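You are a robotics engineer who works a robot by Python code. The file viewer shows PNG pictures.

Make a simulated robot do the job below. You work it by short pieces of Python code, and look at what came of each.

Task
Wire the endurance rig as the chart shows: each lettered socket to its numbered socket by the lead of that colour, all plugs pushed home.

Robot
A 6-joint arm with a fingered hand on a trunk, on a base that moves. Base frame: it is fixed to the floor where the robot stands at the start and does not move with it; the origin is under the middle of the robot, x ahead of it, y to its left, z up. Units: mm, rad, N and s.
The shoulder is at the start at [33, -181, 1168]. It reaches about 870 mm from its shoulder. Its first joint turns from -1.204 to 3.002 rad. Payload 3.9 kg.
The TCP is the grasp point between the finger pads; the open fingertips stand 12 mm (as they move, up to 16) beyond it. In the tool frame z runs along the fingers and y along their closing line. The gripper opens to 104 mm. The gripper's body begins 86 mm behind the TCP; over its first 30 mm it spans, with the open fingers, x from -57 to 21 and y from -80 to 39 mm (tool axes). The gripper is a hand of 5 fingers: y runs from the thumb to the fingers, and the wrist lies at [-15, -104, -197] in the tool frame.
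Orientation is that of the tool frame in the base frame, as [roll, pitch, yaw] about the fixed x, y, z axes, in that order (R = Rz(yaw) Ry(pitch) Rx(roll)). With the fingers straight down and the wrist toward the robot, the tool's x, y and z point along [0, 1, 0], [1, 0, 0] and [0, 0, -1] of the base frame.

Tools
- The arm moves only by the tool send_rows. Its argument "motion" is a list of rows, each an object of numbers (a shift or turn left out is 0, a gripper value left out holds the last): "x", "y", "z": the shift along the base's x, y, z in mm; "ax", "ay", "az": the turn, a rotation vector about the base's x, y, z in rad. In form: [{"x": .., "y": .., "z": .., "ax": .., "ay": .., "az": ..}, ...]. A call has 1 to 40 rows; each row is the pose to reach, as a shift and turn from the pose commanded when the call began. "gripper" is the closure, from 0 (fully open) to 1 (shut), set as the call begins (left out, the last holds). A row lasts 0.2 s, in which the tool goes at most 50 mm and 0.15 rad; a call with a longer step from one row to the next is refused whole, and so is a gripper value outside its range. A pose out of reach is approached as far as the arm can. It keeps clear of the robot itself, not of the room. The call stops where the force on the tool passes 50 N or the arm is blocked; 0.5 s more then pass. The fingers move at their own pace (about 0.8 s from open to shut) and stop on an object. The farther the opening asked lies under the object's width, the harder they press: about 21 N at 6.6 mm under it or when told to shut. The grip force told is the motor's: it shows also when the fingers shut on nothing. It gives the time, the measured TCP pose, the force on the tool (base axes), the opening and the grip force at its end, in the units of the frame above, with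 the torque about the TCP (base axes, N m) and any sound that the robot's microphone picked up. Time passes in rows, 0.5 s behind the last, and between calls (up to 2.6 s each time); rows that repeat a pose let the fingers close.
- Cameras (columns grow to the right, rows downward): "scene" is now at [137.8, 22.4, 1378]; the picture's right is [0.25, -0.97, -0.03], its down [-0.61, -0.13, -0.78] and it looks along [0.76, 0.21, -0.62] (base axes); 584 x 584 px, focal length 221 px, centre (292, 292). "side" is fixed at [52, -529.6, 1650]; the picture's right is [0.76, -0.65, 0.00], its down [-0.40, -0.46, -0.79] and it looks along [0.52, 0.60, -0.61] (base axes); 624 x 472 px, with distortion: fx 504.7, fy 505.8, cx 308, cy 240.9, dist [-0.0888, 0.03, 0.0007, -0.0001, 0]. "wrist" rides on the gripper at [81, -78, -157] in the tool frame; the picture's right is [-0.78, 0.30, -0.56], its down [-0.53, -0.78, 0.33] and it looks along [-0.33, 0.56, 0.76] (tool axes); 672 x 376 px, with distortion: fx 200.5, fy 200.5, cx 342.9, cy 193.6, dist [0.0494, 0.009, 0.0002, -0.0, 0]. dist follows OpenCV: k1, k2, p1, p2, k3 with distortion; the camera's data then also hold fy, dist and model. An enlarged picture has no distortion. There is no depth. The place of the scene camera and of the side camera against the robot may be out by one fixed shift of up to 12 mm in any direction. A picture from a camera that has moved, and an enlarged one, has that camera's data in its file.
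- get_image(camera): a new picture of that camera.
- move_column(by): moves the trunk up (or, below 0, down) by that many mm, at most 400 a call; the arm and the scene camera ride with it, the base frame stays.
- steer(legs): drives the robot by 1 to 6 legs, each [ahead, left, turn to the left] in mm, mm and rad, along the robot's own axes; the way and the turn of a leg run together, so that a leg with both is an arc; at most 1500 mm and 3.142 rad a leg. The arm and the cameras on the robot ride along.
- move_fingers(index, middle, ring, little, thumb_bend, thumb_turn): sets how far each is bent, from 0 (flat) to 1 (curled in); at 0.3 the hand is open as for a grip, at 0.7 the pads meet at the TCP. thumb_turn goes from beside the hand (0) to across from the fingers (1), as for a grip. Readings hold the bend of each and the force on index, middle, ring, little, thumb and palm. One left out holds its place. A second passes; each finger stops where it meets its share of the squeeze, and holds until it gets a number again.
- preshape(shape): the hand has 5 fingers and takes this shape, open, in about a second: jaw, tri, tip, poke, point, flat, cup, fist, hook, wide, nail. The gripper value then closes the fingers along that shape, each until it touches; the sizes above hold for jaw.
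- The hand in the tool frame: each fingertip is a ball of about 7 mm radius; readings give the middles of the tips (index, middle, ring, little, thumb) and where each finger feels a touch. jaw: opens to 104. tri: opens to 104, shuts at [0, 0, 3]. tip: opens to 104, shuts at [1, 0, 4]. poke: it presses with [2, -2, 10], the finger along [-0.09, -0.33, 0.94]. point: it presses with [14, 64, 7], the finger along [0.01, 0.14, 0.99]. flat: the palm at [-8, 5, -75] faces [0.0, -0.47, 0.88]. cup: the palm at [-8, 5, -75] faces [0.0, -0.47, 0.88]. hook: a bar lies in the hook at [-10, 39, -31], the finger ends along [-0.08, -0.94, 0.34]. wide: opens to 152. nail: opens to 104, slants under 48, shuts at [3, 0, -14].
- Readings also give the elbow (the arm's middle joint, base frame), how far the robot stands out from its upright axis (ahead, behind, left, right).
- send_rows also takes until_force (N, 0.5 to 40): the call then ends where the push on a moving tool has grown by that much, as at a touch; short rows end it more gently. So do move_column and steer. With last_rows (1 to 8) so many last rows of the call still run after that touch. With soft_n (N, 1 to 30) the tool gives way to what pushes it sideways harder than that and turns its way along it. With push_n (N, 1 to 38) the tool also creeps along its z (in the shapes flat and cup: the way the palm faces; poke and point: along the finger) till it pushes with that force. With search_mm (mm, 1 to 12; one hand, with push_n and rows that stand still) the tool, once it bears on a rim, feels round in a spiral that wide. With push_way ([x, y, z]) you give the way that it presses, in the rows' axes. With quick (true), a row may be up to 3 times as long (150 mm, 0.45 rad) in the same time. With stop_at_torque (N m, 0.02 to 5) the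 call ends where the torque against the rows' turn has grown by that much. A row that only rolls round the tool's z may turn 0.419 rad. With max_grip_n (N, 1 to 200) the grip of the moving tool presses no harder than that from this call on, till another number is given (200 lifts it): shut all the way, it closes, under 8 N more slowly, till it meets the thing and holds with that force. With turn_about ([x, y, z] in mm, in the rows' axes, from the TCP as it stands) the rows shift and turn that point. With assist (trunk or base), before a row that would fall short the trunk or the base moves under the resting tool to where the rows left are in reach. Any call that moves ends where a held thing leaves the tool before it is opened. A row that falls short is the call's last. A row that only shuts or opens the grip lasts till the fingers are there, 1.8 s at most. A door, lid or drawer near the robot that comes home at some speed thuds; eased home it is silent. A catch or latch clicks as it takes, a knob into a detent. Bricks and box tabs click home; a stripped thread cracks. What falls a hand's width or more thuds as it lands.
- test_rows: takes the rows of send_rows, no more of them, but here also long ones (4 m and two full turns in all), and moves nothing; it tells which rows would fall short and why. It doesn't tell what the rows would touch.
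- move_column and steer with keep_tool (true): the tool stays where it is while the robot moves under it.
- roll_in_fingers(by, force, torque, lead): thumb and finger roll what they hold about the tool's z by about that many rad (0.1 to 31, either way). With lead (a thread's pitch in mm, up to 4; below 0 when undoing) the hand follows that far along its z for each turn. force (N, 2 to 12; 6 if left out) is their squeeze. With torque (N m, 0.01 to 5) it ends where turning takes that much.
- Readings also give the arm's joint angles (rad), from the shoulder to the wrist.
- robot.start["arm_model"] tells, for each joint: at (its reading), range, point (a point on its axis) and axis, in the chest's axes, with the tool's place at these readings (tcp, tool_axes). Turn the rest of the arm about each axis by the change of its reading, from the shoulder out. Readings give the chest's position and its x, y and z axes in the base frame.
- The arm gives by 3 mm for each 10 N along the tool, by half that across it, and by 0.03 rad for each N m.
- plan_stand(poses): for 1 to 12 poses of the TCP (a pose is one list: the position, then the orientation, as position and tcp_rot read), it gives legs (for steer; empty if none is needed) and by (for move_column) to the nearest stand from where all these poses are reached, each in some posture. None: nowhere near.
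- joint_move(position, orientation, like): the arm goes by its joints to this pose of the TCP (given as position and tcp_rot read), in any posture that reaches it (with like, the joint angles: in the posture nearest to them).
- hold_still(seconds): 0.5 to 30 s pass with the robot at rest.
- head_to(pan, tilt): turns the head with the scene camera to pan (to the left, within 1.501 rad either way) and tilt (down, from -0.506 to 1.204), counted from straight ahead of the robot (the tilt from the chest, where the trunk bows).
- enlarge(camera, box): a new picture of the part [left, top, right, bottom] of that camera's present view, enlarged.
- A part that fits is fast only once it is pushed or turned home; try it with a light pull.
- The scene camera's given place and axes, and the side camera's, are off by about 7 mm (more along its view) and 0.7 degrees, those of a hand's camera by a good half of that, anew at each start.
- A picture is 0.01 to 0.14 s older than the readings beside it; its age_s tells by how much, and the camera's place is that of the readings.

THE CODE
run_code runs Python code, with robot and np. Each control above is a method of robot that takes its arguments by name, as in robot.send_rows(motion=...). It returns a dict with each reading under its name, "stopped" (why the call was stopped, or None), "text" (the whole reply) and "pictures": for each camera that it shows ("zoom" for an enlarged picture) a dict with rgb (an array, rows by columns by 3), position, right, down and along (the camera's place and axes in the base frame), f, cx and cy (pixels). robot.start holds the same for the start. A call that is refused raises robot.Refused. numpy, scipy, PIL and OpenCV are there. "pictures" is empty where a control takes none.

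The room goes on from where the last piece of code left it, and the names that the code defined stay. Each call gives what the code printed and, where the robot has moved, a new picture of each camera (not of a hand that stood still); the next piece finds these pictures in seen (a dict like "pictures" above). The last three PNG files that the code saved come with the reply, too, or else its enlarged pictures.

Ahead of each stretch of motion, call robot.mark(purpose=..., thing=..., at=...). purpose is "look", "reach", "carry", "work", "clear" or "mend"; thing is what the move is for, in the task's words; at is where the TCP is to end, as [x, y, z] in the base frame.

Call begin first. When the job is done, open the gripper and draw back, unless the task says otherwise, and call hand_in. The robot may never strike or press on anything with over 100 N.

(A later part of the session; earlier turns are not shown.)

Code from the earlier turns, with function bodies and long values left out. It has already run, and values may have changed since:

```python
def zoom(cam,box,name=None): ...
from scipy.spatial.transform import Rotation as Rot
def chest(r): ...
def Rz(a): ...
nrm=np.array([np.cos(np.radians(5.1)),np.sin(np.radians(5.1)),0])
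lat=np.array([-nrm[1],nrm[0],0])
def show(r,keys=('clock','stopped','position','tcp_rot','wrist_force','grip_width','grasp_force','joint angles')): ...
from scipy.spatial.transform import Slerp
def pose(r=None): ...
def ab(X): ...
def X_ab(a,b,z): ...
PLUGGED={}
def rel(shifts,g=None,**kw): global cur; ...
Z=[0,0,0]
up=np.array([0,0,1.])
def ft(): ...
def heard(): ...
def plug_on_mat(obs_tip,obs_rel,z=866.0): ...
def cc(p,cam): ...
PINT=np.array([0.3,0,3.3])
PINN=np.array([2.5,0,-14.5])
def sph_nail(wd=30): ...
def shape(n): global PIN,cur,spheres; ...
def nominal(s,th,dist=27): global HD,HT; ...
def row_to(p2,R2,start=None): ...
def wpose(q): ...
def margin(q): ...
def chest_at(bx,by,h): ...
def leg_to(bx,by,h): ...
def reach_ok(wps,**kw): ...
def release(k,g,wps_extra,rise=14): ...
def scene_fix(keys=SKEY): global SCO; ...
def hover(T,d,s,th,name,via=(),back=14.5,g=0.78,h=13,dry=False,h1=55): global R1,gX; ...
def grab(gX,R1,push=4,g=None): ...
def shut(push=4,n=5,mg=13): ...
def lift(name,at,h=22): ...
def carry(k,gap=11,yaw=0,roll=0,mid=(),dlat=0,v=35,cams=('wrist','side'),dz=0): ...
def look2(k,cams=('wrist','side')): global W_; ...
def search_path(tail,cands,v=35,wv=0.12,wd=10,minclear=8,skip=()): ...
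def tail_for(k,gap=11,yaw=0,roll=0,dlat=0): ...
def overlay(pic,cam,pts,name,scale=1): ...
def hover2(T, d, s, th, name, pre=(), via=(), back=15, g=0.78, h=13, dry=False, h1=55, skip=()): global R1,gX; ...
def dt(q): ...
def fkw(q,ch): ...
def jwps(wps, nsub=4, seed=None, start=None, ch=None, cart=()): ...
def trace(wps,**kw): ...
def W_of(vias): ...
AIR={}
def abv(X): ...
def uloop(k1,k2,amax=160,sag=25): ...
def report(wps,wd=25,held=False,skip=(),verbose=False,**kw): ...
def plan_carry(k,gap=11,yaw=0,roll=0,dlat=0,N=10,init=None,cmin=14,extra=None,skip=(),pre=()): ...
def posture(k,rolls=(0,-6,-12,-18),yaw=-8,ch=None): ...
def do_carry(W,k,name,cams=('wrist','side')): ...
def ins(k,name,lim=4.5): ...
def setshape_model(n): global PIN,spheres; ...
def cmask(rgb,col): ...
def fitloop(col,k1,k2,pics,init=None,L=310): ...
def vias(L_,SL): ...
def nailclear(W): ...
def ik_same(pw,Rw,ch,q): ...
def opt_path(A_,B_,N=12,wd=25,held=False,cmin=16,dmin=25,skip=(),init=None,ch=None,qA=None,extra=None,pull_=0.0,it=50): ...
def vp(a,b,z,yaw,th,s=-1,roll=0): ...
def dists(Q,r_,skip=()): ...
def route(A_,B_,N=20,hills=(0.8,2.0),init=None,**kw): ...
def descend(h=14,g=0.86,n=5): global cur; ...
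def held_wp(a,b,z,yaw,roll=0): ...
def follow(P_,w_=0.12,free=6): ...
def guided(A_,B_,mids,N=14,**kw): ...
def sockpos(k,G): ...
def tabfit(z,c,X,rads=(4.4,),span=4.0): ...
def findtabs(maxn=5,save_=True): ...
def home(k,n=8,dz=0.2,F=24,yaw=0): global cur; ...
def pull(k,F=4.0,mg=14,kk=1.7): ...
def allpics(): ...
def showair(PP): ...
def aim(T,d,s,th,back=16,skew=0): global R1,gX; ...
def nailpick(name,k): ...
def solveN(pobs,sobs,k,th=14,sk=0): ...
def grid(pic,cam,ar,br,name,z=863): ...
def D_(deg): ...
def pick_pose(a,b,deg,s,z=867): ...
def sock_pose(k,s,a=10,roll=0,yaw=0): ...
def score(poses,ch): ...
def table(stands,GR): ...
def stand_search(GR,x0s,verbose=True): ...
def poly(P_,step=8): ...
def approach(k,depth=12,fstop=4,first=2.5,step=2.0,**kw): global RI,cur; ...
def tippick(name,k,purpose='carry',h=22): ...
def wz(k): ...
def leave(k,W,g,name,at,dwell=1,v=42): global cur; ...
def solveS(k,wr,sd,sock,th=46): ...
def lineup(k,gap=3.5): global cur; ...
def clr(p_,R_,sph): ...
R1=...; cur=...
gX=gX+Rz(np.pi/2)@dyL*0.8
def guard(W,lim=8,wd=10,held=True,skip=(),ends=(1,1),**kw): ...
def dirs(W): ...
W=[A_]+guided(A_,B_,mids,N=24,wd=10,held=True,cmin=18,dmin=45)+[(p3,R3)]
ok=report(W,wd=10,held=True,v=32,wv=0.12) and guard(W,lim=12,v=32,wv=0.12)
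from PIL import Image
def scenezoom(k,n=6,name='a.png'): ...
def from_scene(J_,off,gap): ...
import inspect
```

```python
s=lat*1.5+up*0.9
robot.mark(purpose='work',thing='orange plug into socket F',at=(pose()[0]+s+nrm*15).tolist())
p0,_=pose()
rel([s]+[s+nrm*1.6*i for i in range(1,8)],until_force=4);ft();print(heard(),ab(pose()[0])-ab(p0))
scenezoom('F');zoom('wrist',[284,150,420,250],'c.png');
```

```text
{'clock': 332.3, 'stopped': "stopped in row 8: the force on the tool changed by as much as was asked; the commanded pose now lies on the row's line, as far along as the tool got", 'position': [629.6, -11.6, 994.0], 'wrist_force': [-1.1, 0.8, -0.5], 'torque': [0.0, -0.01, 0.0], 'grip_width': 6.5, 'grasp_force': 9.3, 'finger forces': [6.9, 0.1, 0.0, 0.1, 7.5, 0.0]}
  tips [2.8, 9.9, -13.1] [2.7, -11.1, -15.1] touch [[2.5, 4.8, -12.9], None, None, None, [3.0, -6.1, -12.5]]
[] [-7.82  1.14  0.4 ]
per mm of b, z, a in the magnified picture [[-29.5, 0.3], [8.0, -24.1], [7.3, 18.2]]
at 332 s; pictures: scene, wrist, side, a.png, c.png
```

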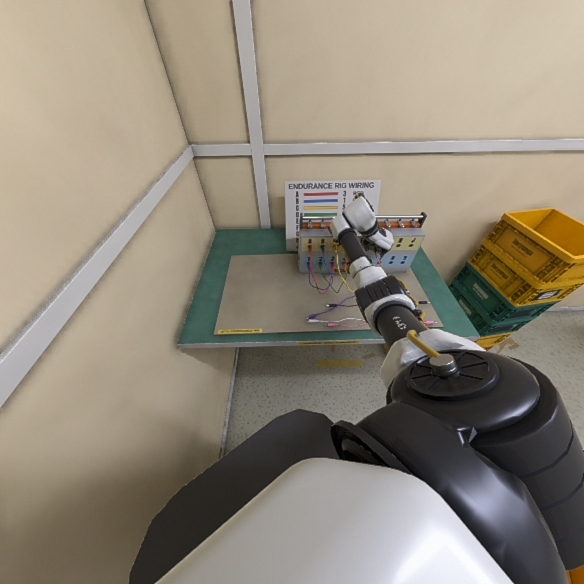

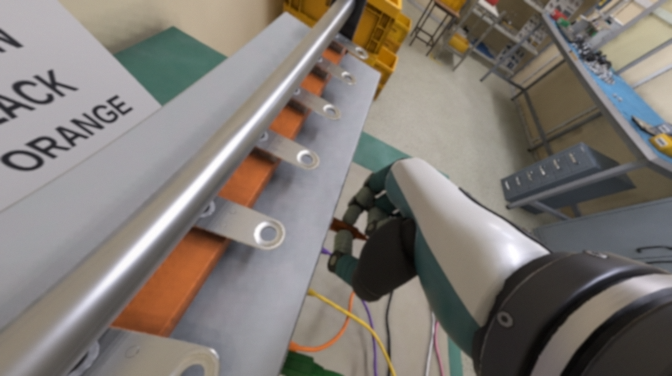

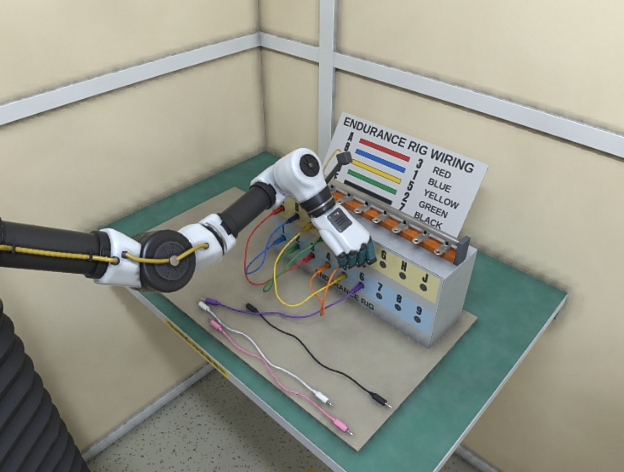

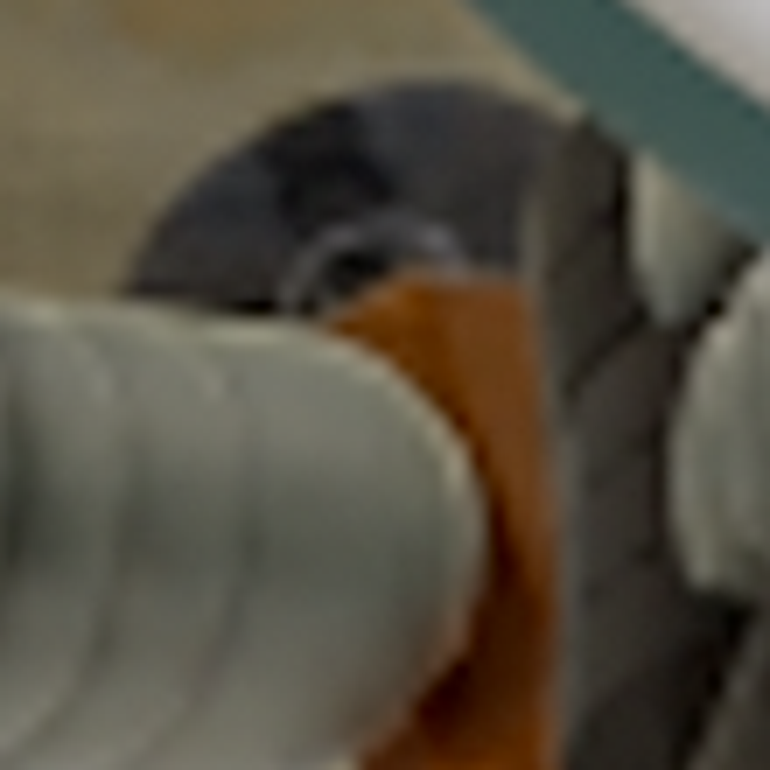

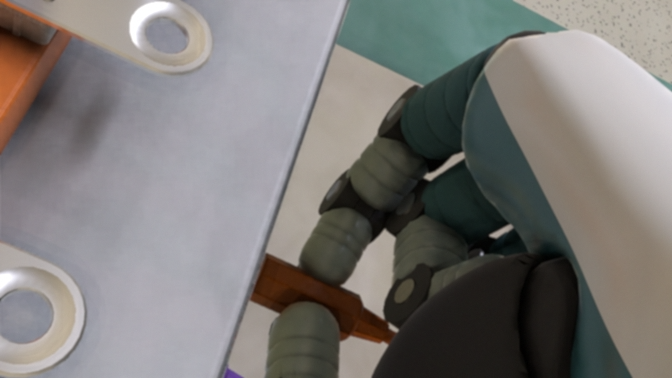

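```python
p0,_=pose()
rel([nrm*2*i-up*0.08*i for i in range(1,12)],until_force=27,g=1.0,max_grip_n=200);ft();print(heard(),ab(pose()[0])-ab(p0))
zoom('wrist',[284,150,420,250],'c.png');scenezoom('F');
```

```text
{'clock': 334.8, 'stopped': None, 'position': [644.8, -11.7, 991.9], 'wrist_force': [-19.7, 1.0, -1.7], 'torque': [-0.02, -0.23, -0.03], 'grip_width': 5.7, 'grasp_force': 21.3, 'finger forces': [17.3, 0.0, 0.1, 0.0, 20.4, 0.0]}
  tips [4.0, 9.6, -13.9] [-1.5, -11.3, -15.8] touch [[3.3, 4.9, -10.9], None, None, None, [0.5, -6.3, -12.8]]
['heard: snap'] [-15.14  -1.38  -2.1 ]
per mm of b, z, a in the magnified picture [[-29.4, 0.3], [7.9, -24.0], [7.3, 18.0]]
at 335 s; pictures: scene, wrist, side, c.png, a.png
```

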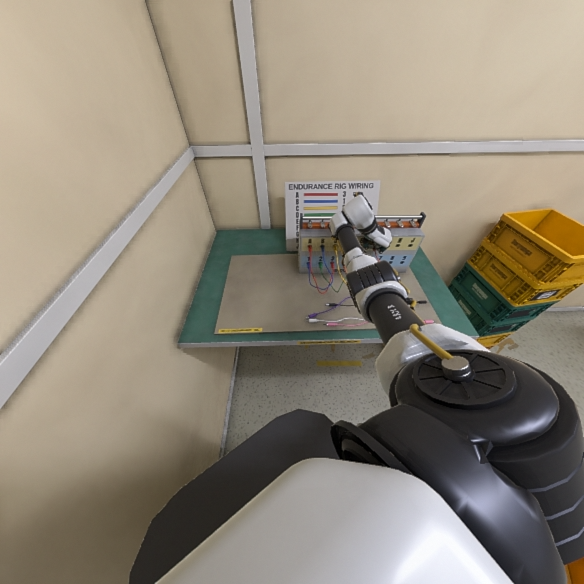

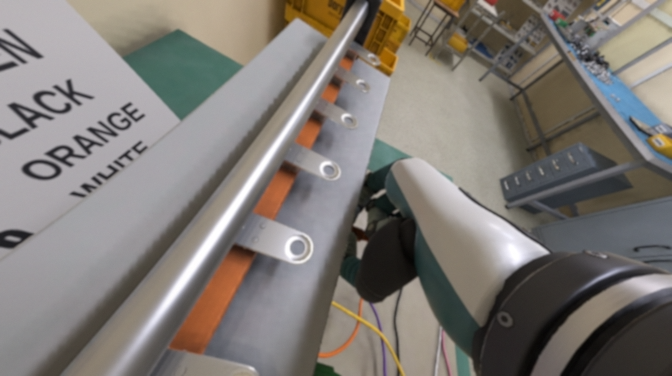

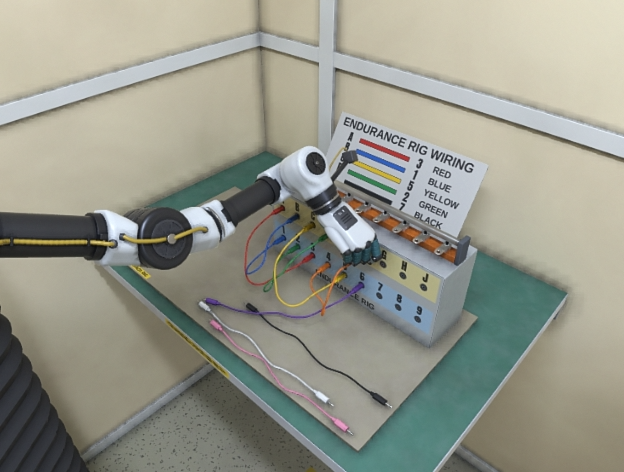

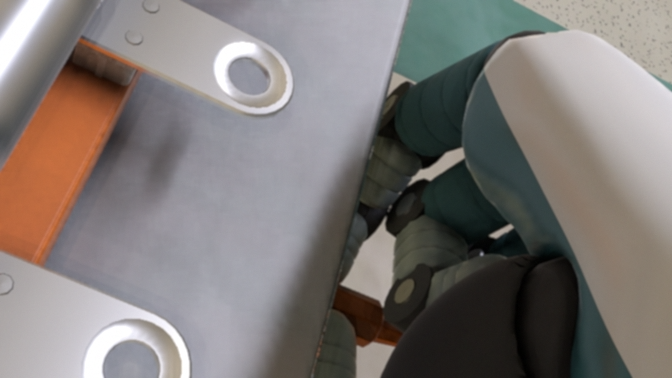

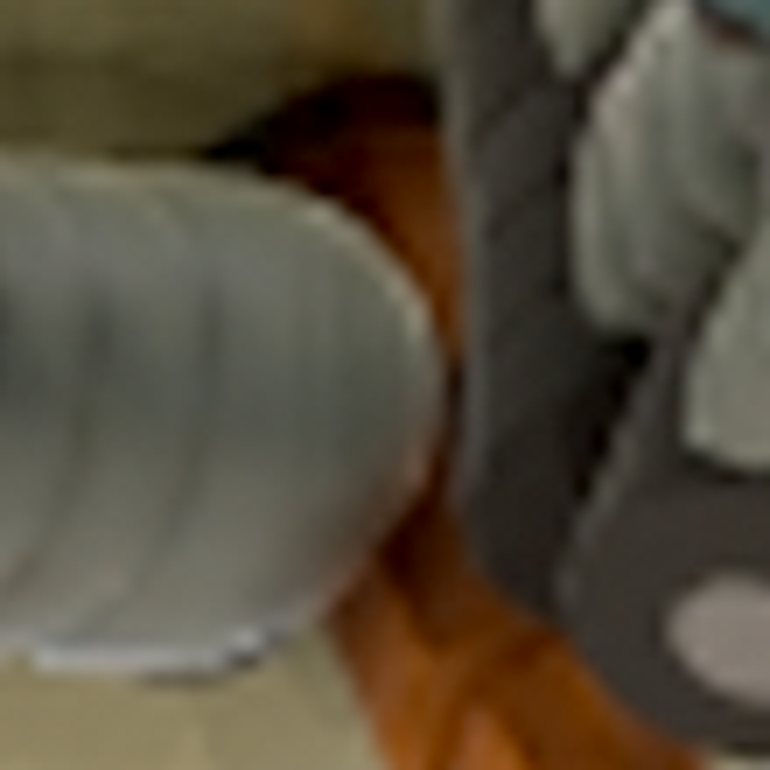

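```python
p0,_=pose()
f=pull('F',F=3,kk=1.8);ft();print(ab(pose()[0])-ab(p0))
PLUGGED['F']='orange'
zoom('wrist',[284,150,420,250],'c.png')
sd=zoom('side',[190,240,410,450]);grid(sd,'side',(40,300),(-480,60),'a.png')
zoom('side',[240,220,400,340],'b.png');
```

```text
{'clock': 335.6, 'stopped': None, 'position': [641.4, -9.8, 991.3], 'wrist_force': [3.4, -1.7, -1.3], 'torque': [0.03, 0.06, 0.03], 'grip_width': 5.1, 'grasp_force': 14.5, 'finger forces': [14.6, 0.0, 0.0, 0.0, 12.4, 0.1]}
pull force 3.2 []
  tips [3.5, 9.4, -13.4] [0.8, -11.5, -16.1] touch [[2.4, 5.1, -12.0], None, None, None, [2.0, -6.2, -12.8]]
[ 3.23  2.18 -0.6 ]
at 336 s; pictures: scene, wrist, side, c.png, b.png
```

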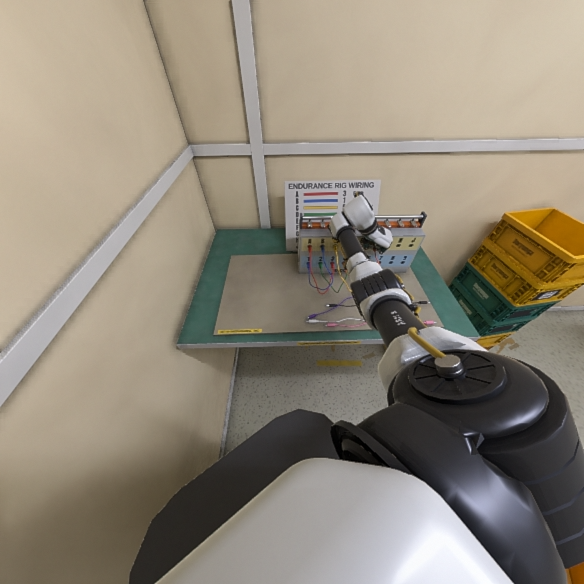

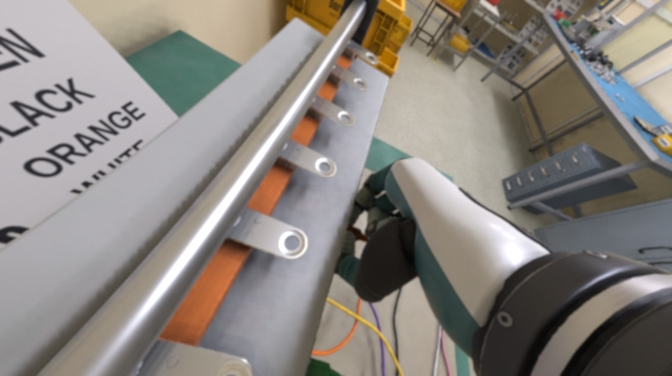

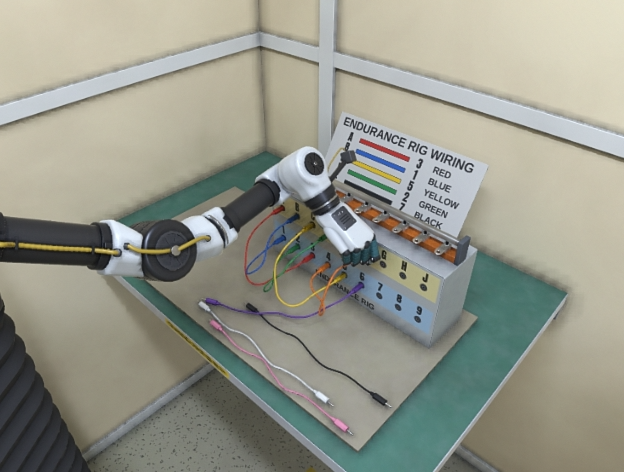

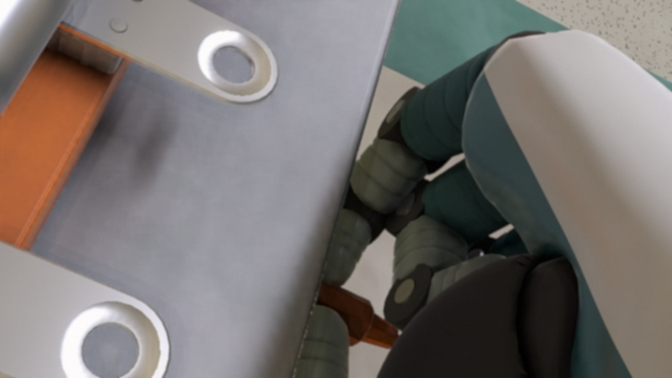

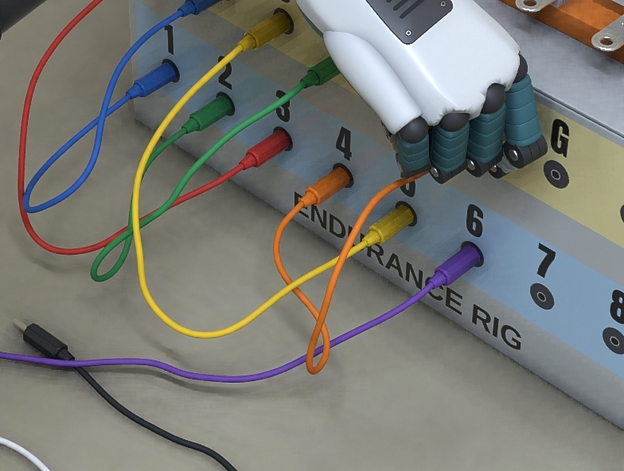

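```python
sd=zoom('side',[190,240,410,450]);grid(sd,'side',(40,300),(-480,60),'a.png')
zb=zoom('side',[350,375,410,420],'b.png')
zw=zoom('side',[295,378,365,440],'c.png')
```

```text
at 336 s; pictures: b.png, c.png
```

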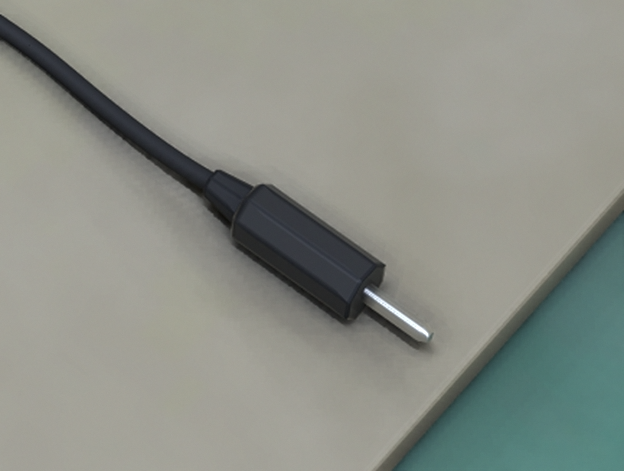

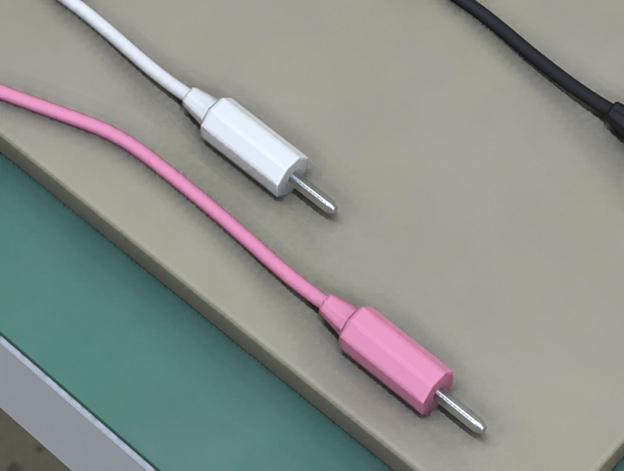

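```python
import os;print(os.getcwd(),os.path.getsize('a.png'))
im=Image.open('a.png');im.resize((im.width//2,im.height//2),Image.LANCZOS).save('a.png')
cb=cc(zb,'side');cw=cc(zw,'side')
Tk,dk=plug_on_mat([(cb,431,337)],[(cb,208,182)])
Tw,dw=plug_on_mat([(cw,334,210)],[(cw,187,97)])
Tp,dp_=plug_on_mat([(cw,484,429)],[(cw,324,302)])
```

```text
/workdir/runs/start0 1467003
tip [ 162.99 -451.71  866.  ] dir -82.7 len 48.1
tip [ 233.32 -373.83  866.  ] dir -83.4 len 47.6
tip [ 252.22 -436.9   866.  ] dir -83.7 len 48.1
at 336 s; pictures: a.png
```

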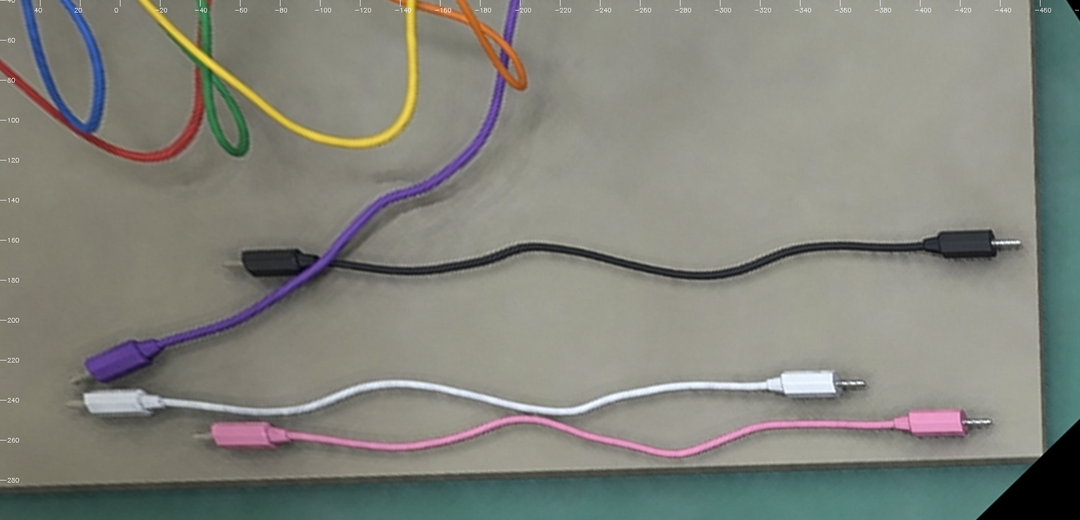

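```python
import linecache
ks=[k for k in linecache.cache if k.startswith('code')];print(len(ks),ks[-3:])
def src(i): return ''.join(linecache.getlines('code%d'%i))
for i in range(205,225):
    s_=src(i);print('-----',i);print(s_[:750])
```

```text
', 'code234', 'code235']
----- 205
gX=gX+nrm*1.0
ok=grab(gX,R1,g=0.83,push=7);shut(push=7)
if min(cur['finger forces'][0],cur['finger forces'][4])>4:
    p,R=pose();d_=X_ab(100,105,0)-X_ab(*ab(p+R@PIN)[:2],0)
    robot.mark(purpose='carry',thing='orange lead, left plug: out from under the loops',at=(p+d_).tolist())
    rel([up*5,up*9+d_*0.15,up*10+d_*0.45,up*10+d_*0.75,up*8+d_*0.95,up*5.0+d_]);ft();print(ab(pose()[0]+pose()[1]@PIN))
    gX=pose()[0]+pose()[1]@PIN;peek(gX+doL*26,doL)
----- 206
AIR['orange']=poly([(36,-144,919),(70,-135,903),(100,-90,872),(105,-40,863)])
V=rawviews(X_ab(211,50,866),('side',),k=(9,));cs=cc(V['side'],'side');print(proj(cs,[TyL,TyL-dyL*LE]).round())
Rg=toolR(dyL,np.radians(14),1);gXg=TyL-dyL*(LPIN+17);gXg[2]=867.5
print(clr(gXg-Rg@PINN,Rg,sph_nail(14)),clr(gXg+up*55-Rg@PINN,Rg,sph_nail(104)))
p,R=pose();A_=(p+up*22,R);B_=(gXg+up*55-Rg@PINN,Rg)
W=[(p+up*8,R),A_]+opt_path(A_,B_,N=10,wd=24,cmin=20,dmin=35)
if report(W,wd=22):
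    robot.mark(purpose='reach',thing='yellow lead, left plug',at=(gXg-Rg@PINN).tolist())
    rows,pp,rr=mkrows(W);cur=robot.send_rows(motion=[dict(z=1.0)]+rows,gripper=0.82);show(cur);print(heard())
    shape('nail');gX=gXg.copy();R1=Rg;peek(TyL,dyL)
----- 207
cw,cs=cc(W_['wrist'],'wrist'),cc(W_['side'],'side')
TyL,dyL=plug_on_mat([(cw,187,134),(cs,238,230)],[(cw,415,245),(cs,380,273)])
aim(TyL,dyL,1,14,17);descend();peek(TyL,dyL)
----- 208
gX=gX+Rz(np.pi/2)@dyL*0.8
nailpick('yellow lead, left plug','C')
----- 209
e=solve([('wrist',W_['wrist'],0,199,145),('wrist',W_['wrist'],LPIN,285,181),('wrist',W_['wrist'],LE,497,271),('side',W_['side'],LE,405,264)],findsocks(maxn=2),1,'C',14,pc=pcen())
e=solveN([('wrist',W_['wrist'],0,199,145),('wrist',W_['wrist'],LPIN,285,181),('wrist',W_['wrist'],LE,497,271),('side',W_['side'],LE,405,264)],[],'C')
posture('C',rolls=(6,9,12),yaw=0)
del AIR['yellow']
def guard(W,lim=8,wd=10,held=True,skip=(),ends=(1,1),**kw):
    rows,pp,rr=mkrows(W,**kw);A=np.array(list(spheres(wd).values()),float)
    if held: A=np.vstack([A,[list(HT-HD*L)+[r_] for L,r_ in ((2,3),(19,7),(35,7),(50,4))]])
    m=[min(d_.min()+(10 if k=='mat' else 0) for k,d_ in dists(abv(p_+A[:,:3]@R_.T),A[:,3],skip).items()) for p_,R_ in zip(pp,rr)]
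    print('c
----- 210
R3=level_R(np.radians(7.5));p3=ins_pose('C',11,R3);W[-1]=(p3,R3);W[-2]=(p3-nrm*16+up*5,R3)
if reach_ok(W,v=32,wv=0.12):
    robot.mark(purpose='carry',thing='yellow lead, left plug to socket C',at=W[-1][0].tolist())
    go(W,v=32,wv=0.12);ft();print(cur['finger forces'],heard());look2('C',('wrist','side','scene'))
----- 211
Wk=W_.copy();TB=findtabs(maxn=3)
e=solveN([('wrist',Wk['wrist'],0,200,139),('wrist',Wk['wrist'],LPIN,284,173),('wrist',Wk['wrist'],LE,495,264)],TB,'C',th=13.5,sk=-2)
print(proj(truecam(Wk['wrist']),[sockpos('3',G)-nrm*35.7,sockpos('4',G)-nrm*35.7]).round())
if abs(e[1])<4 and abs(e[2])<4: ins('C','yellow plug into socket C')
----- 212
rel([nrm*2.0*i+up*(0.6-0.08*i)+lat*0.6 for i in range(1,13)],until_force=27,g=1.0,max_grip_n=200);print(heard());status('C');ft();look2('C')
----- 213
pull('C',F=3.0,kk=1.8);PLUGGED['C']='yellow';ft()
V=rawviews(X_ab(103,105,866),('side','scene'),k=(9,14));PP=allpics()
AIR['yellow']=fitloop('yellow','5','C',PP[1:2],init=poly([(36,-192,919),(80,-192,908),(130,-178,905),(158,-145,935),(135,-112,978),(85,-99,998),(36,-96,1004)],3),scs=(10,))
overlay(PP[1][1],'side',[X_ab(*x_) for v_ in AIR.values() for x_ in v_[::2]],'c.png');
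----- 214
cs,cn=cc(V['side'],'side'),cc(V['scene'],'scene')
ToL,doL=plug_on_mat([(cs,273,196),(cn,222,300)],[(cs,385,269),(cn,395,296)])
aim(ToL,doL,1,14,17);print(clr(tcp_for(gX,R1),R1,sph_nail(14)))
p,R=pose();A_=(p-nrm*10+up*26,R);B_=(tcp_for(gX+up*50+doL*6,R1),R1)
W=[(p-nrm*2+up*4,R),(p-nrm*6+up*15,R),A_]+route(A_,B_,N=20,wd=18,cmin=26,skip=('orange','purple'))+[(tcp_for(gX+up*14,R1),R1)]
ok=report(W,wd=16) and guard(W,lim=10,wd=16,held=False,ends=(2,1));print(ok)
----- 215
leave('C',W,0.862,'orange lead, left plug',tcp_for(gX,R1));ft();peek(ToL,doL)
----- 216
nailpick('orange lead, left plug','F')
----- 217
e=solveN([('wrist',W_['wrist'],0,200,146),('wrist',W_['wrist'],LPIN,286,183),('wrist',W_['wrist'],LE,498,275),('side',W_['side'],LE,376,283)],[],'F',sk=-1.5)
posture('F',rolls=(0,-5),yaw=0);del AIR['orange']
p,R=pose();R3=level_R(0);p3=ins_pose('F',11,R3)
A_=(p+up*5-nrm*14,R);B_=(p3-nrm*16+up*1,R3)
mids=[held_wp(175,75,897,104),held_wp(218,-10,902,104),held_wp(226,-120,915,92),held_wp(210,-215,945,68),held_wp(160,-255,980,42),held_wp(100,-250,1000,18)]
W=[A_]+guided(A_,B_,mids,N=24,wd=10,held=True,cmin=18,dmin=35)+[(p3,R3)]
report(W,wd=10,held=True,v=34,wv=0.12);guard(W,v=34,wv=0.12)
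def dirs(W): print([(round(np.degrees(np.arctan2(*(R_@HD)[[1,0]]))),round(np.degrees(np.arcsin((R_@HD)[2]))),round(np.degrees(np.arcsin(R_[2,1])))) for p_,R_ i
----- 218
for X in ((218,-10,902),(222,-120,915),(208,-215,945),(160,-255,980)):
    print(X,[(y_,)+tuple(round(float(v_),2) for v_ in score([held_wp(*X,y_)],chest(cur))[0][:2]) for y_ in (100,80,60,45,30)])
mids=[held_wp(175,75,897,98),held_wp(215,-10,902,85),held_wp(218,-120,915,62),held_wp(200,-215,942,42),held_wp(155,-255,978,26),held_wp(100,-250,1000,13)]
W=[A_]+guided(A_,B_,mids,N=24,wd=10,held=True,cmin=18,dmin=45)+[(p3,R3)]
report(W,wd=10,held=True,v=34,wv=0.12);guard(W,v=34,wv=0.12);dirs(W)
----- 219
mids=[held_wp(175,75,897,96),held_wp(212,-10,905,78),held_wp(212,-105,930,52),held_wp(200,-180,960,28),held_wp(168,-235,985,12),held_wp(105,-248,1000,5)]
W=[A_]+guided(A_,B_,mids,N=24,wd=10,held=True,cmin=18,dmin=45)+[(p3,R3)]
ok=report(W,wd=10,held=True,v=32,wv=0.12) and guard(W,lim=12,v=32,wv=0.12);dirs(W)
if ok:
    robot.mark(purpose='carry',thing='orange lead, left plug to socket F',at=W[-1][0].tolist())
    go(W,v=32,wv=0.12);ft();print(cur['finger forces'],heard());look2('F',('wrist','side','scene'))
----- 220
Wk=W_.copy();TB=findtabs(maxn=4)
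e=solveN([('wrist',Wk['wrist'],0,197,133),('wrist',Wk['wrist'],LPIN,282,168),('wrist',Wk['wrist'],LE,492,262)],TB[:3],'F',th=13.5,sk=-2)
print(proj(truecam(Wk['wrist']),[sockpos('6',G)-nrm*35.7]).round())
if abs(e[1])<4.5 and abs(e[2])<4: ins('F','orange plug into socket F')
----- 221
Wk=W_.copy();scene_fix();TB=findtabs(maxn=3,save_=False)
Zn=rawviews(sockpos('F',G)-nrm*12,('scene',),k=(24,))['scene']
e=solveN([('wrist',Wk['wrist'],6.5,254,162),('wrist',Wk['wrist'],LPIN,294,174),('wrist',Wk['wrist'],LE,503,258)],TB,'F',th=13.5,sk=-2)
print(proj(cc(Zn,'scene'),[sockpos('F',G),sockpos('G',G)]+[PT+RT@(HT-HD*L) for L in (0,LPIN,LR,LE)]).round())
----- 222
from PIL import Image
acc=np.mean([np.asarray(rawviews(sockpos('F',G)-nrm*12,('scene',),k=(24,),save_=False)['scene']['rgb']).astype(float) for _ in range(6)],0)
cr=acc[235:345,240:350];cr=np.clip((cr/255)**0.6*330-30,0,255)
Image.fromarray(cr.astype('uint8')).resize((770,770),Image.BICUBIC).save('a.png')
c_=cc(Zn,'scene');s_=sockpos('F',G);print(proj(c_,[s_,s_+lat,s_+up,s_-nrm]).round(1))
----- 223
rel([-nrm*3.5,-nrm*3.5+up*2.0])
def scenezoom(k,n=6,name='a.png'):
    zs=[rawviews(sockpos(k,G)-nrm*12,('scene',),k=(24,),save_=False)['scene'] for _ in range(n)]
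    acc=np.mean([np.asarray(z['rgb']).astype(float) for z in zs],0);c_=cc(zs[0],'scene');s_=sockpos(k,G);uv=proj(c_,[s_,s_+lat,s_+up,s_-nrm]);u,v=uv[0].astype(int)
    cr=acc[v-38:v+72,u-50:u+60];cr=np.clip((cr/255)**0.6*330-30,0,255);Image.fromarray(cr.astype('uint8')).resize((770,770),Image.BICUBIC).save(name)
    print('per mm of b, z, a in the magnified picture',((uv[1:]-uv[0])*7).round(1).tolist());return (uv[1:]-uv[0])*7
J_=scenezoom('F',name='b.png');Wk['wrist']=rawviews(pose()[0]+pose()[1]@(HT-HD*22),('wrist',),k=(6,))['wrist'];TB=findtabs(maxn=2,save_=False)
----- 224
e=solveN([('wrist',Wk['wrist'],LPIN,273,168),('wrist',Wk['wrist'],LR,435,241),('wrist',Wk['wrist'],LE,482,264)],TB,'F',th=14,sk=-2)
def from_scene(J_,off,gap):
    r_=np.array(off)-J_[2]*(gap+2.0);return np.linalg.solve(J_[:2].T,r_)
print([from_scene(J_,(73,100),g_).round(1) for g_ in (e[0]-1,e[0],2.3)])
at 336 s; pictures: none, as the robot has not moved
```

```python
AIR['orange']=poly([(36,-144,919),(70,-152,908),(100,-190,893),(122,-232,898),(128,-250,925),(110,-248,965),(75,-243,993),(36,-240,1004)],3)
PP=[('side',zoom('side',[240,220,400,340]))]
try:
    AIR['orange']=fitloop('orange','4','F',PP+[('wrist',robot.get_image(camera='wrist')['pictures']['wrist'])],init=AIR['orange'],scs=(20,8))
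except Exception as ex: print(ex)
print(np.array(AIR['orange'])[::3].round().tolist())
overlay(PP[0][1],'side',[X_ab(*x_) for v_ in AIR.values() for x_ in v_[::2]],'c.png')
def SK(k,roll=-10): return [sock_pose(k,-1,10,0,0),sock_pose(k,-1,50,roll,-8)]
GR={'kR':[pick_pose(163,-422,-82.7,-1)],'7':SK('7',0),'pR':[pick_pose(252,-408,-83.7,-1)],'8':SK('8'),'wR':[pick_pose(233,-345,-83.4,-1)],'9':SK('9')}
o=stand_search(GR,[(30,200,0,0),(-50,150,0.2,0),(-100,100,0.4,0),(0,50,0.3,0)])
table([(-140,241,0.68)],GR)
```

```text
orange [[36, -144, 919], [69, -163, 917], [83, -194, 900], [96, -206, 869], [83, -202, 901], [66, -199, 934], [54, -192, 968], [59, -218, 992], [36, -240, 1004]]
[[36.0, -144.0, 919.0], [58.0, -153.0, 919.0], [73.0, -170.0, 915.0], [81.0, -189.0, 905.0], [89.0, -202.0, 887.0], [96.0, -206.0, 870.0], [86.0, -203.0, 893.0], [76.0, -201.0, 914.0], [65.0, -198.0, 935.0], [56.0, -194.0, 956.0], [56.0, -196.0, 978.0], [59.0, -215.0, 991.0], [51.0, -234.0, 1001.0]]
[(np.float64(-1.47), [-166.5, 35.9, 0.55, -154.67]), (np.float64(-1.29), [-88.97, 155.68, 0.38, -90.12]), (np.float64(-1.29), [-75.25, 166.06, 0.36, -74.18]), (np.float64(-1.28), [-20.52, 213.11, 0.26, -34.69])]
(-166.5, 35.9, 0.55, -154.67) kR 0.58/231 | 7 0.88/181 | pR 0.40/162 | 8 0.86/175 | wR 0.34/224 | 9 0.85/148
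(-88.97, 155.68, 0.38, -90.12) kR 0.56/189 | 7 0.91/147 | pR 0.55/123 | 8 0.89/149 | wR 0.30/172 | 9 0.82/133
(-75.25, 166.06, 0.36, -74.18) kR 0.53/187 | 7 0.90/145 | pR 0.57/126 | 8 0.90/147 | wR 0.29/171 | 9 0.83/131
(-20.52, 213.11, 0.26, -34.69) kR 0.51/175 | 7 0.86/141 | pR 0.57/124 | 8 0.89/144 | wR 0.29/158 | 9 0.73/135
(-140, 241, 0.68) kR 0.72/107 | 7 -1.00/0 | pR 0.24/58 | 8 -1.00/0 | wR 0.54/113 | 9 -1.00/0
at 336 s; pictures: c.png
```

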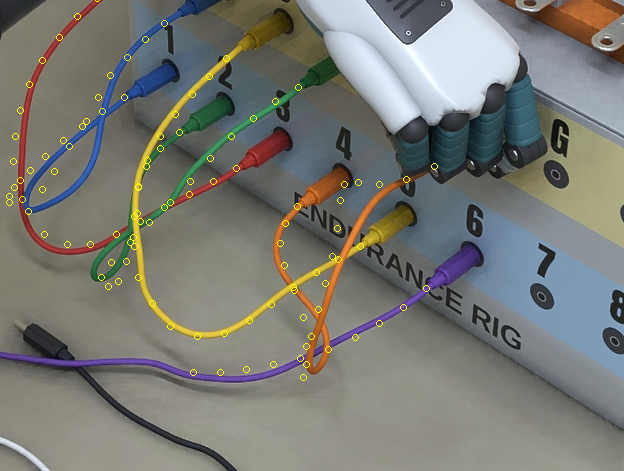

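```python
AIR['orange']=poly([(36,-144,919),(70,-152,908),(100,-190,897),(124,-228,905),(132,-243,932),(112,-246,966),(75,-243,993),(36,-240,1004)],3)
table([(-20,213,0.26,0),(-50,180,0.3,0),(-60,120,0.35,0),(-90,100,0.45,0),(-60,60,0.45,0),(-100,20,0.55,0),(-40,100,0.5,0),(-80,0,0.68,0)],GR)
def SKN(k,roll=0): return [sock_pose(k,1,10,roll,0),sock_pose(k,1,50,roll,0)]
GL={'pL':[pick_pose(250,-85,105,1)],'J':SKN('J'),'wL':[pick_pose(215,-125,118,1)],'G':SKN('G'),'uL':[pick_pose(221,-3,118,1)],'H':SKN('H',7.5),'kL':[pick_pose(172,-85,96,1)],'E':SKN('E',7.5)}
table([(-140,241,0.68,0),(-100,20,0.55,0),(-90,100,0.45,0),(-80,0,0.68,0),(-120,120,0.68,0),(-100,160,0.6,0),(-120,60,0.8,0)],GL)
```

```text
(-20, 213, 0.26, 0) kR 0.46/185 | 7 0.80/156 | pR 0.50/146 | 8 0.78/159 | wR 0.27/175 | 9 0.59/123
(-50, 180, 0.3, 0) kR 0.41/205 | 7 0.77/173 | pR 0.42/168 | 8 0.80/172 | wR 0.21/198 | 9 0.59/105
(-60, 120, 0.35, 0) kR 0.32/228 | 7 0.68/182 | pR 0.28/189 | 8 0.74/184 | wR 0.08/219 | 9 0.81/162
(-90, 100, 0.45, 0) kR 0.39/232 | 7 0.75/164 | pR 0.34/198 | 8 0.80/165 | wR 0.15/234 | 9 0.78/136
(-60, 60, 0.45, 0) kR 0.27/240 | 7 0.63/167 | pR 0.19/200 | 8 0.68/168 | wR 0.01/233 | 9 0.80/142
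(-100, 20, 0.55, 0) kR 0.33/260 | 7 0.67/168 | pR 0.21/226 | 8 0.73/166 | wR 0.06/264 | 9 0.82/143
(-40, 100, 0.5, 0) kR 0.44/201 | 7 0.77/100 | pR 0.37/165 | 8 0.78/96 | wR 0.15/200 | 9 0.84/64
(-80, 0, 0.68, 0) kR 0.39/236 | 7 0.75/109 | pR 0.27/204 | 8 0.81/98 | wR 0.10/246 | 9 0.84/66
(-140, 241, 0.68, 0) pL 0.59/70 | J -1.00/0 | wL 0.61/51 | G 0.41/157 | uL 0.63/142 | H 0.48/89 | kL 0.75/125 | E 0.28/208
(-100, 20, 0.55, 0) pL -0.14/223 | J 0.30/250 | wL 0.14/237 | G 0.28/224 | uL -0.09/268 | H 0.26/257 | kL 0.04/260 | E 0.28/112
(-90, 100, 0.45, 0) pL -0.07/205 | J 0.37/244 | wL 0.21/220 | G 0.32/261 | uL -0.08/257 | H 0.30/260 | kL 0.06/248 | E 0.28/242
(-80, 0, 0.68, 0) pL -0.12/201 | J 0.14/253 | wL 0.16/203 | G 0.13/295 | uL -0.07/253 | H 0.11/258 | kL 0.05/244 | E 0.15/279
(-120, 120, 0.68, 0) pL 0.35/153 | J 0.34/194 | wL 0.62/140 | G 0.24/240 | uL 0.22/215 | H 0.27/205 | kL 0.35/200 | E 0.19/256
(-100, 160, 0.6, 0) pL 0.36/143 | J 0.36/206 | wL 0.64/133 | G 0.25/257 | uL 0.18/205 | H 0.29/210 | kL 0.34/191 | E 0.18/280
(-120, 60, 0.8, 0) pL 0.30/159 | J 0.23/168 | wL 0.60/137 | G 0.15/236 | uL 0.21/218 | H 0.19/175 | kL 0.34/202 | E 0.13/253
at 336 s; pictures: none, as the robot has not moved
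```

```python
GA={**GR,**GL}
table([(-100,160,0.6,0),(-120,120,0.68,0),(-110,130,0.58,0),(-90,150,0.52,0),(-80,170,0.5,0),(-110,110,0.6,0),(-70,160,0.52,0),(-60,190,0.45,0)],GA)
```

```text
(-100, 160, 0.6, 0) kR 0.73/165 | 7 0.92/51 | pR 0.58/130 | 8 0.73/51 | wR 0.52/177 | 9 0.50/45 | pL 0.36/143 | J 0.36/206 | wL 0.64/133 | G 0.25/257 | uL 0.18/205 | H 0.29/210 | kL 0.34/191 | E 0.18/280
(-120, 120, 0.68, 0) kR 0.72/173 | 7 0.92/44 | pR 0.62/140 | 8 0.78/43 | wR 0.51/190 | 9 0.58/30 | pL 0.35/153 | J 0.34/194 | wL 0.62/140 | G 0.24/240 | uL 0.22/215 | H 0.27/205 | kL 0.35/200 | E 0.19/256
(-110, 130, 0.58, 0) kR 0.62/194 | 7 0.94/90 | pR 0.61/161 | 8 0.81/92 | wR 0.41/206 | 9 0.59/70 | pL 0.23/171 | J 0.37/208 | wL 0.50/169 | G 0.29/251 | uL 0.13/231 | H 0.30/227 | kL 0.27/218 | E 0.23/261
(-90, 150, 0.52, 0) kR 0.60/190 | 7 0.92/97 | pR 0.60/156 | 8 0.82/98 | wR 0.39/198 | 9 0.61/82 | pL 0.19/166 | J 0.36/232 | wL 0.47/168 | G 0.27/277 | uL 0.06/225 | H 0.28/247 | kL 0.21/214 | E 0.21/292
(-80, 170, 0.5, 0) kR 0.63/180 | 7 0.96/89 | pR 0.64/144 | 8 0.78/90 | wR 0.42/186 | 9 0.57/78 | pL 0.23/155 | J 0.36/235 | wL 0.51/156 | G 0.27/283 | uL 0.06/215 | H 0.28/242 | kL 0.22/204 | E 0.20/302
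(-110, 110, 0.6, 0) kR 0.59/200 | 7 0.92/90 | pR 0.57/168 | 8 0.88/91 | wR 0.37/213 | 9 0.69/69 | pL 0.18/177 | J 0.34/218 | wL 0.45/175 | G 0.27/255 | uL 0.11/236 | H 0.27/233 | kL 0.25/223 | E 0.23/259
(-70, 160, 0.52, 0) kR 0.63/176 | 7 0.93/71 | pR 0.63/141 | 8 0.84/71 | wR 0.41/182 | 9 0.66/55 | pL 0.20/150 | J 0.31/227 | wL 0.50/149 | G 0.22/277 | uL 0.04/209 | H 0.24/229 | kL 0.21/198 | E 0.16/301
(-60, 190, 0.45, 0) kR 0.62/173 | 7 0.95/90 | pR 0.65/137 | 8 0.78/91 | wR 0.42/176 | 9 0.58/82 | pL 0.22/148 | J 0.35/240 | wL 0.51/151 | G 0.25/285 | uL 0.03/205 | H 0.27/241 | kL 0.20/197 | E 0.18/306
at 336 s; pictures: none, as the robot has not moved
```

```python
ST=(-115,145,0.57);table([ST+(0,)],GA)
b0=np.array(cur['robot x, y, heading']);Mr=Rz(ST[2]-b0[2])
fw=lambda P_:(Mr@(P_[0]-[b0[0],b0[1],0])+[ST[0],ST[1],0],Mr@P_[1]);bw=lambda P_:(Mr.T@(P_[0]-[ST[0],ST[1],0])+[b0[0],b0[1],0],Mr.T@P_[1])
aim(Tk,dk,-1,47,16)
p,R=pose()
B2=(gX+up*150-nrm*20-R1@PINT,R1);B1=bw(B2);print(ab(B1[0]+B1[1]@PINT),score([B1],chest(cur))[0][:2],clr(*B1,sph_nail(18)))
A_=(p-nrm*10+up*26,R)
W=[(p-nrm*2+up*4,R),(p-nrm*6+up*15,R),A_]+route(A_,B1,N=16,wd=18,cmin=26,dmin=35)
ok=report(W,wd=16) and guard(W,lim=10,wd=16,held=False,ends=(2,1));print(ok,leg_to(*ST))
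```

```text
(-115, 145, 0.57, 0) kR 0.64/189 | 7 0.92/93 | pR 0.65/156 | 8 0.73/95 | wR 0.44/202 | 9 -1.00/0 | pL 0.28/168 | J 0.41/187 | wL 0.53/166 | G 0.32/237 | uL 0.16/229 | H 0.33/211 | kL 0.30/216 | E 0.25/251
[ 159.99 -257.21 1017.5 ] (-1, 0) {'rig': (123.1, 'idip'), 'rail': (145.1, 'idip'), 'mat': (160.5, 'itip'), 'plugs': (85.5, 'idip'), 'cords': (55.5, 'idip')}
end not reachable
Traceback (most recent call last):
  File "code240", line 8, in <module>
    W=[(p-nrm*2+up*4,R),(p-nrm*6+up*15,R),A_]+route(A_,B1,N=16,wd=18,cmin=26,dmin=35)
      ~~~~~~~~~~~~~~~~~~~~~~~~~~~~~~~~~~~~~~~^~~~~~~~~~~~~~~~~~~~~~~~~~~~~~~~~~~~~~~~
TypeError: can only concatenate list (not "NoneType") to list
at 336 s; pictures: none, as the robot has not moved
```

```python
ST=(-102,138,0.56);table([ST+(0,)],GA)
Mr=Rz(ST[2]-b0[2])
Rend=bw((Z,R1))[1];sl=Slerp([0,1],Rot.from_matrix([R,Rend]))
for f in (0.3,0.5,0.7,1.0):
    Rm=sl([f]).as_matrix()[0]
    for X in ((120,-275,1030),(150,-285,1000),(160,-295,975),(150,-300,950)):
        B1=(X_ab(*X)-Rm@PINN,Rm);print(f,X,np.round(score([B1],chest(cur))[0][:2],2),clr(*B1,sph_nail(18))['cords'],ab(fw((X_ab(*X),Rm))[0]).round())
```

```text
(-102, 138, 0.56, 0) kR 0.61/191 | 7 0.94/90 | pR 0.61/158 | 8 0.82/92 | wR 0.40/202 | 9 0.60/75 | pL 0.22/168 | J 0.36/219 | wL 0.49/167 | G 0.28/263 | uL 0.11/228 | H 0.29/235 | kL 0.25/216 | E 0.22/276
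Traceback (most recent call last):
  File "code241", line 3, in <module>
    Rend=bw((Z,R1))[1];sl=Slerp([0,1],Rot.from_matrix([R,Rend]))
         ~~^^^^^^^^
  File "code240", line 3, in <lambda>
    fw=lambda P_:(Mr@(P_[0]-[b0[0],b0[1],0])+[ST[0],ST[1],0],Mr@P_[1]);bw=lambda P_:(Mr.T@(P_[0]-[ST[0],ST[1],0])+[b0[0],b0[1],0],Mr.T@P_[1])
                                                                                           ~~~~~^~~~~~~~~~~~~~~~
TypeError: unsupported operand type(s) for -: 'list' and 'list'
at 336 s; pictures: none, as the robot has not moved
```

```python
Rend=Mr.T@R1;sl=Slerp([0,1],Rot.from_matrix([R,Rend]))
for f in (0.3,0.5,0.7,1.0):
    Rm=sl([f]).as_matrix()[0]
    for X in ((120,-275,1030),(150,-285,1000),(160,-295,975),(150,-300,950)):
        B1=(X_ab(*X)-Rm@PINN,Rm);print(f,X,np.round(score([B1],chest(cur))[0][:2],2),clr(*B1,sph_nail(18))['cords'],ab(fw((X_ab(*X),Rm))[0]).round())
```

```text
0.3 (120, -275, 1030) [  0.25 109.9 ] (47.8, 'ttip') [ 138. -459. 1030.]
0.3 (150, -285, 1000) [ 0.3 74.9] (49.7, 'ttip') [ 169. -465. 1000.]
0.3 (160, -295, 975) [ 0.36 80.11] (46.8, 'tip') [ 181. -474.  975.]
0.3 (150, -300, 950) [  0.42 126.72] (31.3, 'tip') [ 171. -480.  950.]
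0.5 (120, -275, 1030) [  0.36 100.83] (50.9, 'ttip') [ 138. -459. 1030.]
0.5 (150, -285, 1000) [ 0.41 67.7 ] (54.0, 'ttip') [ 169. -465. 1000.]
0.5 (160, -295, 975) [ 0.46 76.2 ] (54.6, 'ttip') [ 181. -474.  975.]
0.5 (150, -300, 950) [  0.53 124.12] (37.8, 'cam') [ 171. -480.  950.]
0.7 (120, -275, 1030) [ 0.51 73.38] (51.6, 'itip') [ 138. -459. 1030.]
0.7 (150, -285, 1000) [ 0.56 35.38] (49.6, 'idip') [ 169. -465. 1000.]
0.7 (160, -295, 975) [ 0.6  53.26] (45.7, 'ipip') [ 181. -474.  975.]
0.7 (150, -300, 950) [  0.66 107.97] (28.4, 'imcp') [ 171. -480.  950.]
1.0 (120, -275, 1030) [-1  0] (38.0, 'idip') [ 138. -459. 1030.]
1.0 (150, -285, 1000) [-1  0] (31.8, 'idip') [ 169. -465. 1000.]
1.0 (160, -295, 975) [-1  0] (26.1, 'ipip') [ 181. -474.  975.]
1.0 (150, -300, 950) [ 0.61 59.24] (10.9, 'ipip') [ 171. -480.  950.]
at 336 s; pictures: none, as the robot has not moved
```

```python
Rm=sl([0.42]).as_matrix()[0];B1=(X_ab(125,-250,1030)-Rm@PINN,Rm)
W=[(p-nrm*2+up*4,R),(p-nrm*6+up*15,R),A_]+opt_path(A_,B1,N=7,wd=18,cmin=24,dmin=40)
ok=report(W,wd=16) and guard(W,lim=8,wd=16,held=False,ends=(2,0));print(ok,leg_to(*ST))
```

```text
rows 9 det 126.67 margin 0.24 err 0.0 dq 0.15 {'rig': (10.4, 'tip', 0), 'rail': (32.4, 'tip', 0), 'mat': (157.6, 'tip', 8), 'plugs': (11.2, 'ttip', 0), 'cords': (20.8, 'ttip', 0)}
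 pinch [[20, -241, 1026], [33, -243, 1039], [47, -245, 1044], [61, -247, 1045], [75, -249, 1044], [90, -249, 1041], [104, -250, 1036], [118, -250, 1032], [125, -250, 1030]]
every row is in reach
clearances [10, 22, 28, 35, 37, 40, 43, 47, 48]
True [-29.8350772213416, -107.2244600089871, -0.122]
at 336 s; pictures: scene, wrist, side
```

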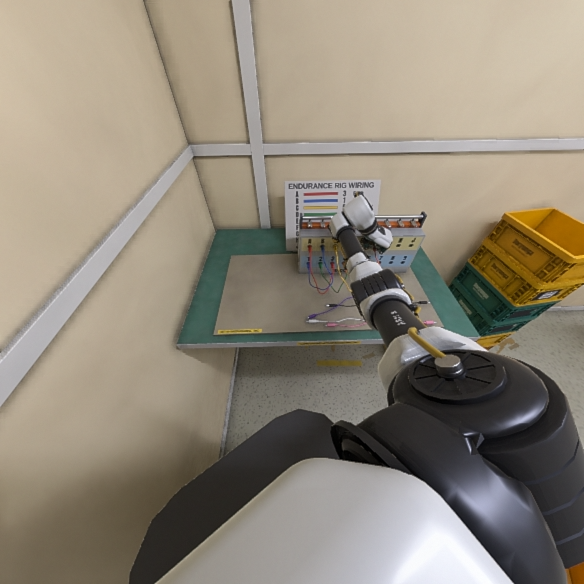

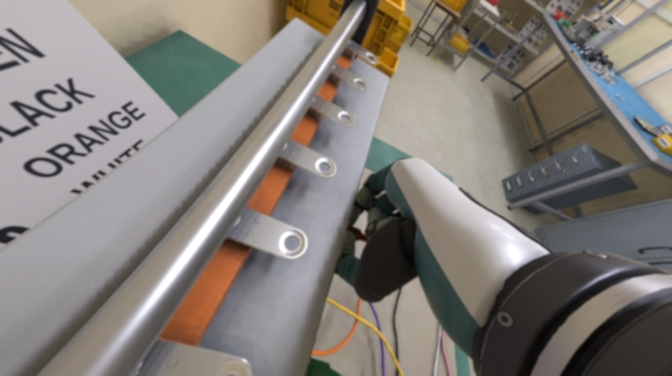

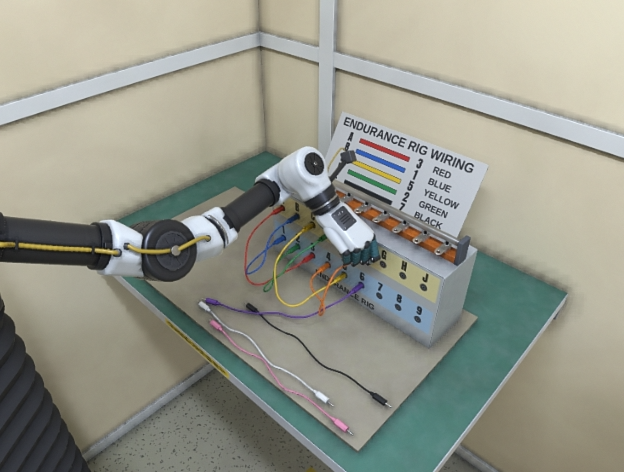

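```python
if leave('F',W,0.855,'black lead, right plug',gX-R1@PINT):
    ft()
    cur=robot.steer(legs=[leg_to(*ST)]);show(cur);print(cur['robot x, y, heading'],heard())
    shape('tip');print(cur['grip_width'],ab(pose()[0]))
    scene_fix()
    PP=[('scene',zoom('scene',[250,220,410,330])),('side',zoom('side',[240,190,420,326]))];showair(PP)
```

```text
every row is in reach
{'clock': 338.3, 'stopped': None, 'position': [527.2, -35.8, 1018.9], 'tcp_rot': [2.892, 0.192, 0.726], 'wrist_force': [-0.2, -0.1, 0.2], 'grip_width': 15.0, 'grasp_force': 0.1, 'joint angles': [0.038, 0.904, 0.0, 1.658, -0.01, -1.759, 1.363]}
[] err [-0.26 -1.45  2.2 ]
  tips [3.0, 15.5, -13.0] [2.1, -15.3, -14.7] touch None
{'clock': 340.3, 'stopped': None, 'position': [526.6, -218.5, 1017.4], 'tcp_rot': [2.891, 0.193, 0.614], 'wrist_force': [-0.8, -0.9, -0.3], 'grip_width': 15.0, 'grasp_force': 0.0, 'joint angles': [0.037, 0.904, 0.0, 1.66, -0.012, -1.758, 1.354]}
[-99.9, 139.5, 0.559] []
91.8 [ 143.53 -437.09 1017.6 ]

scene shift [-0.29  0.41] ['E', 'G', 'H', '7'] 3.6
at 343 s; pictures: scene, wrist, side, a.png, b.png
```

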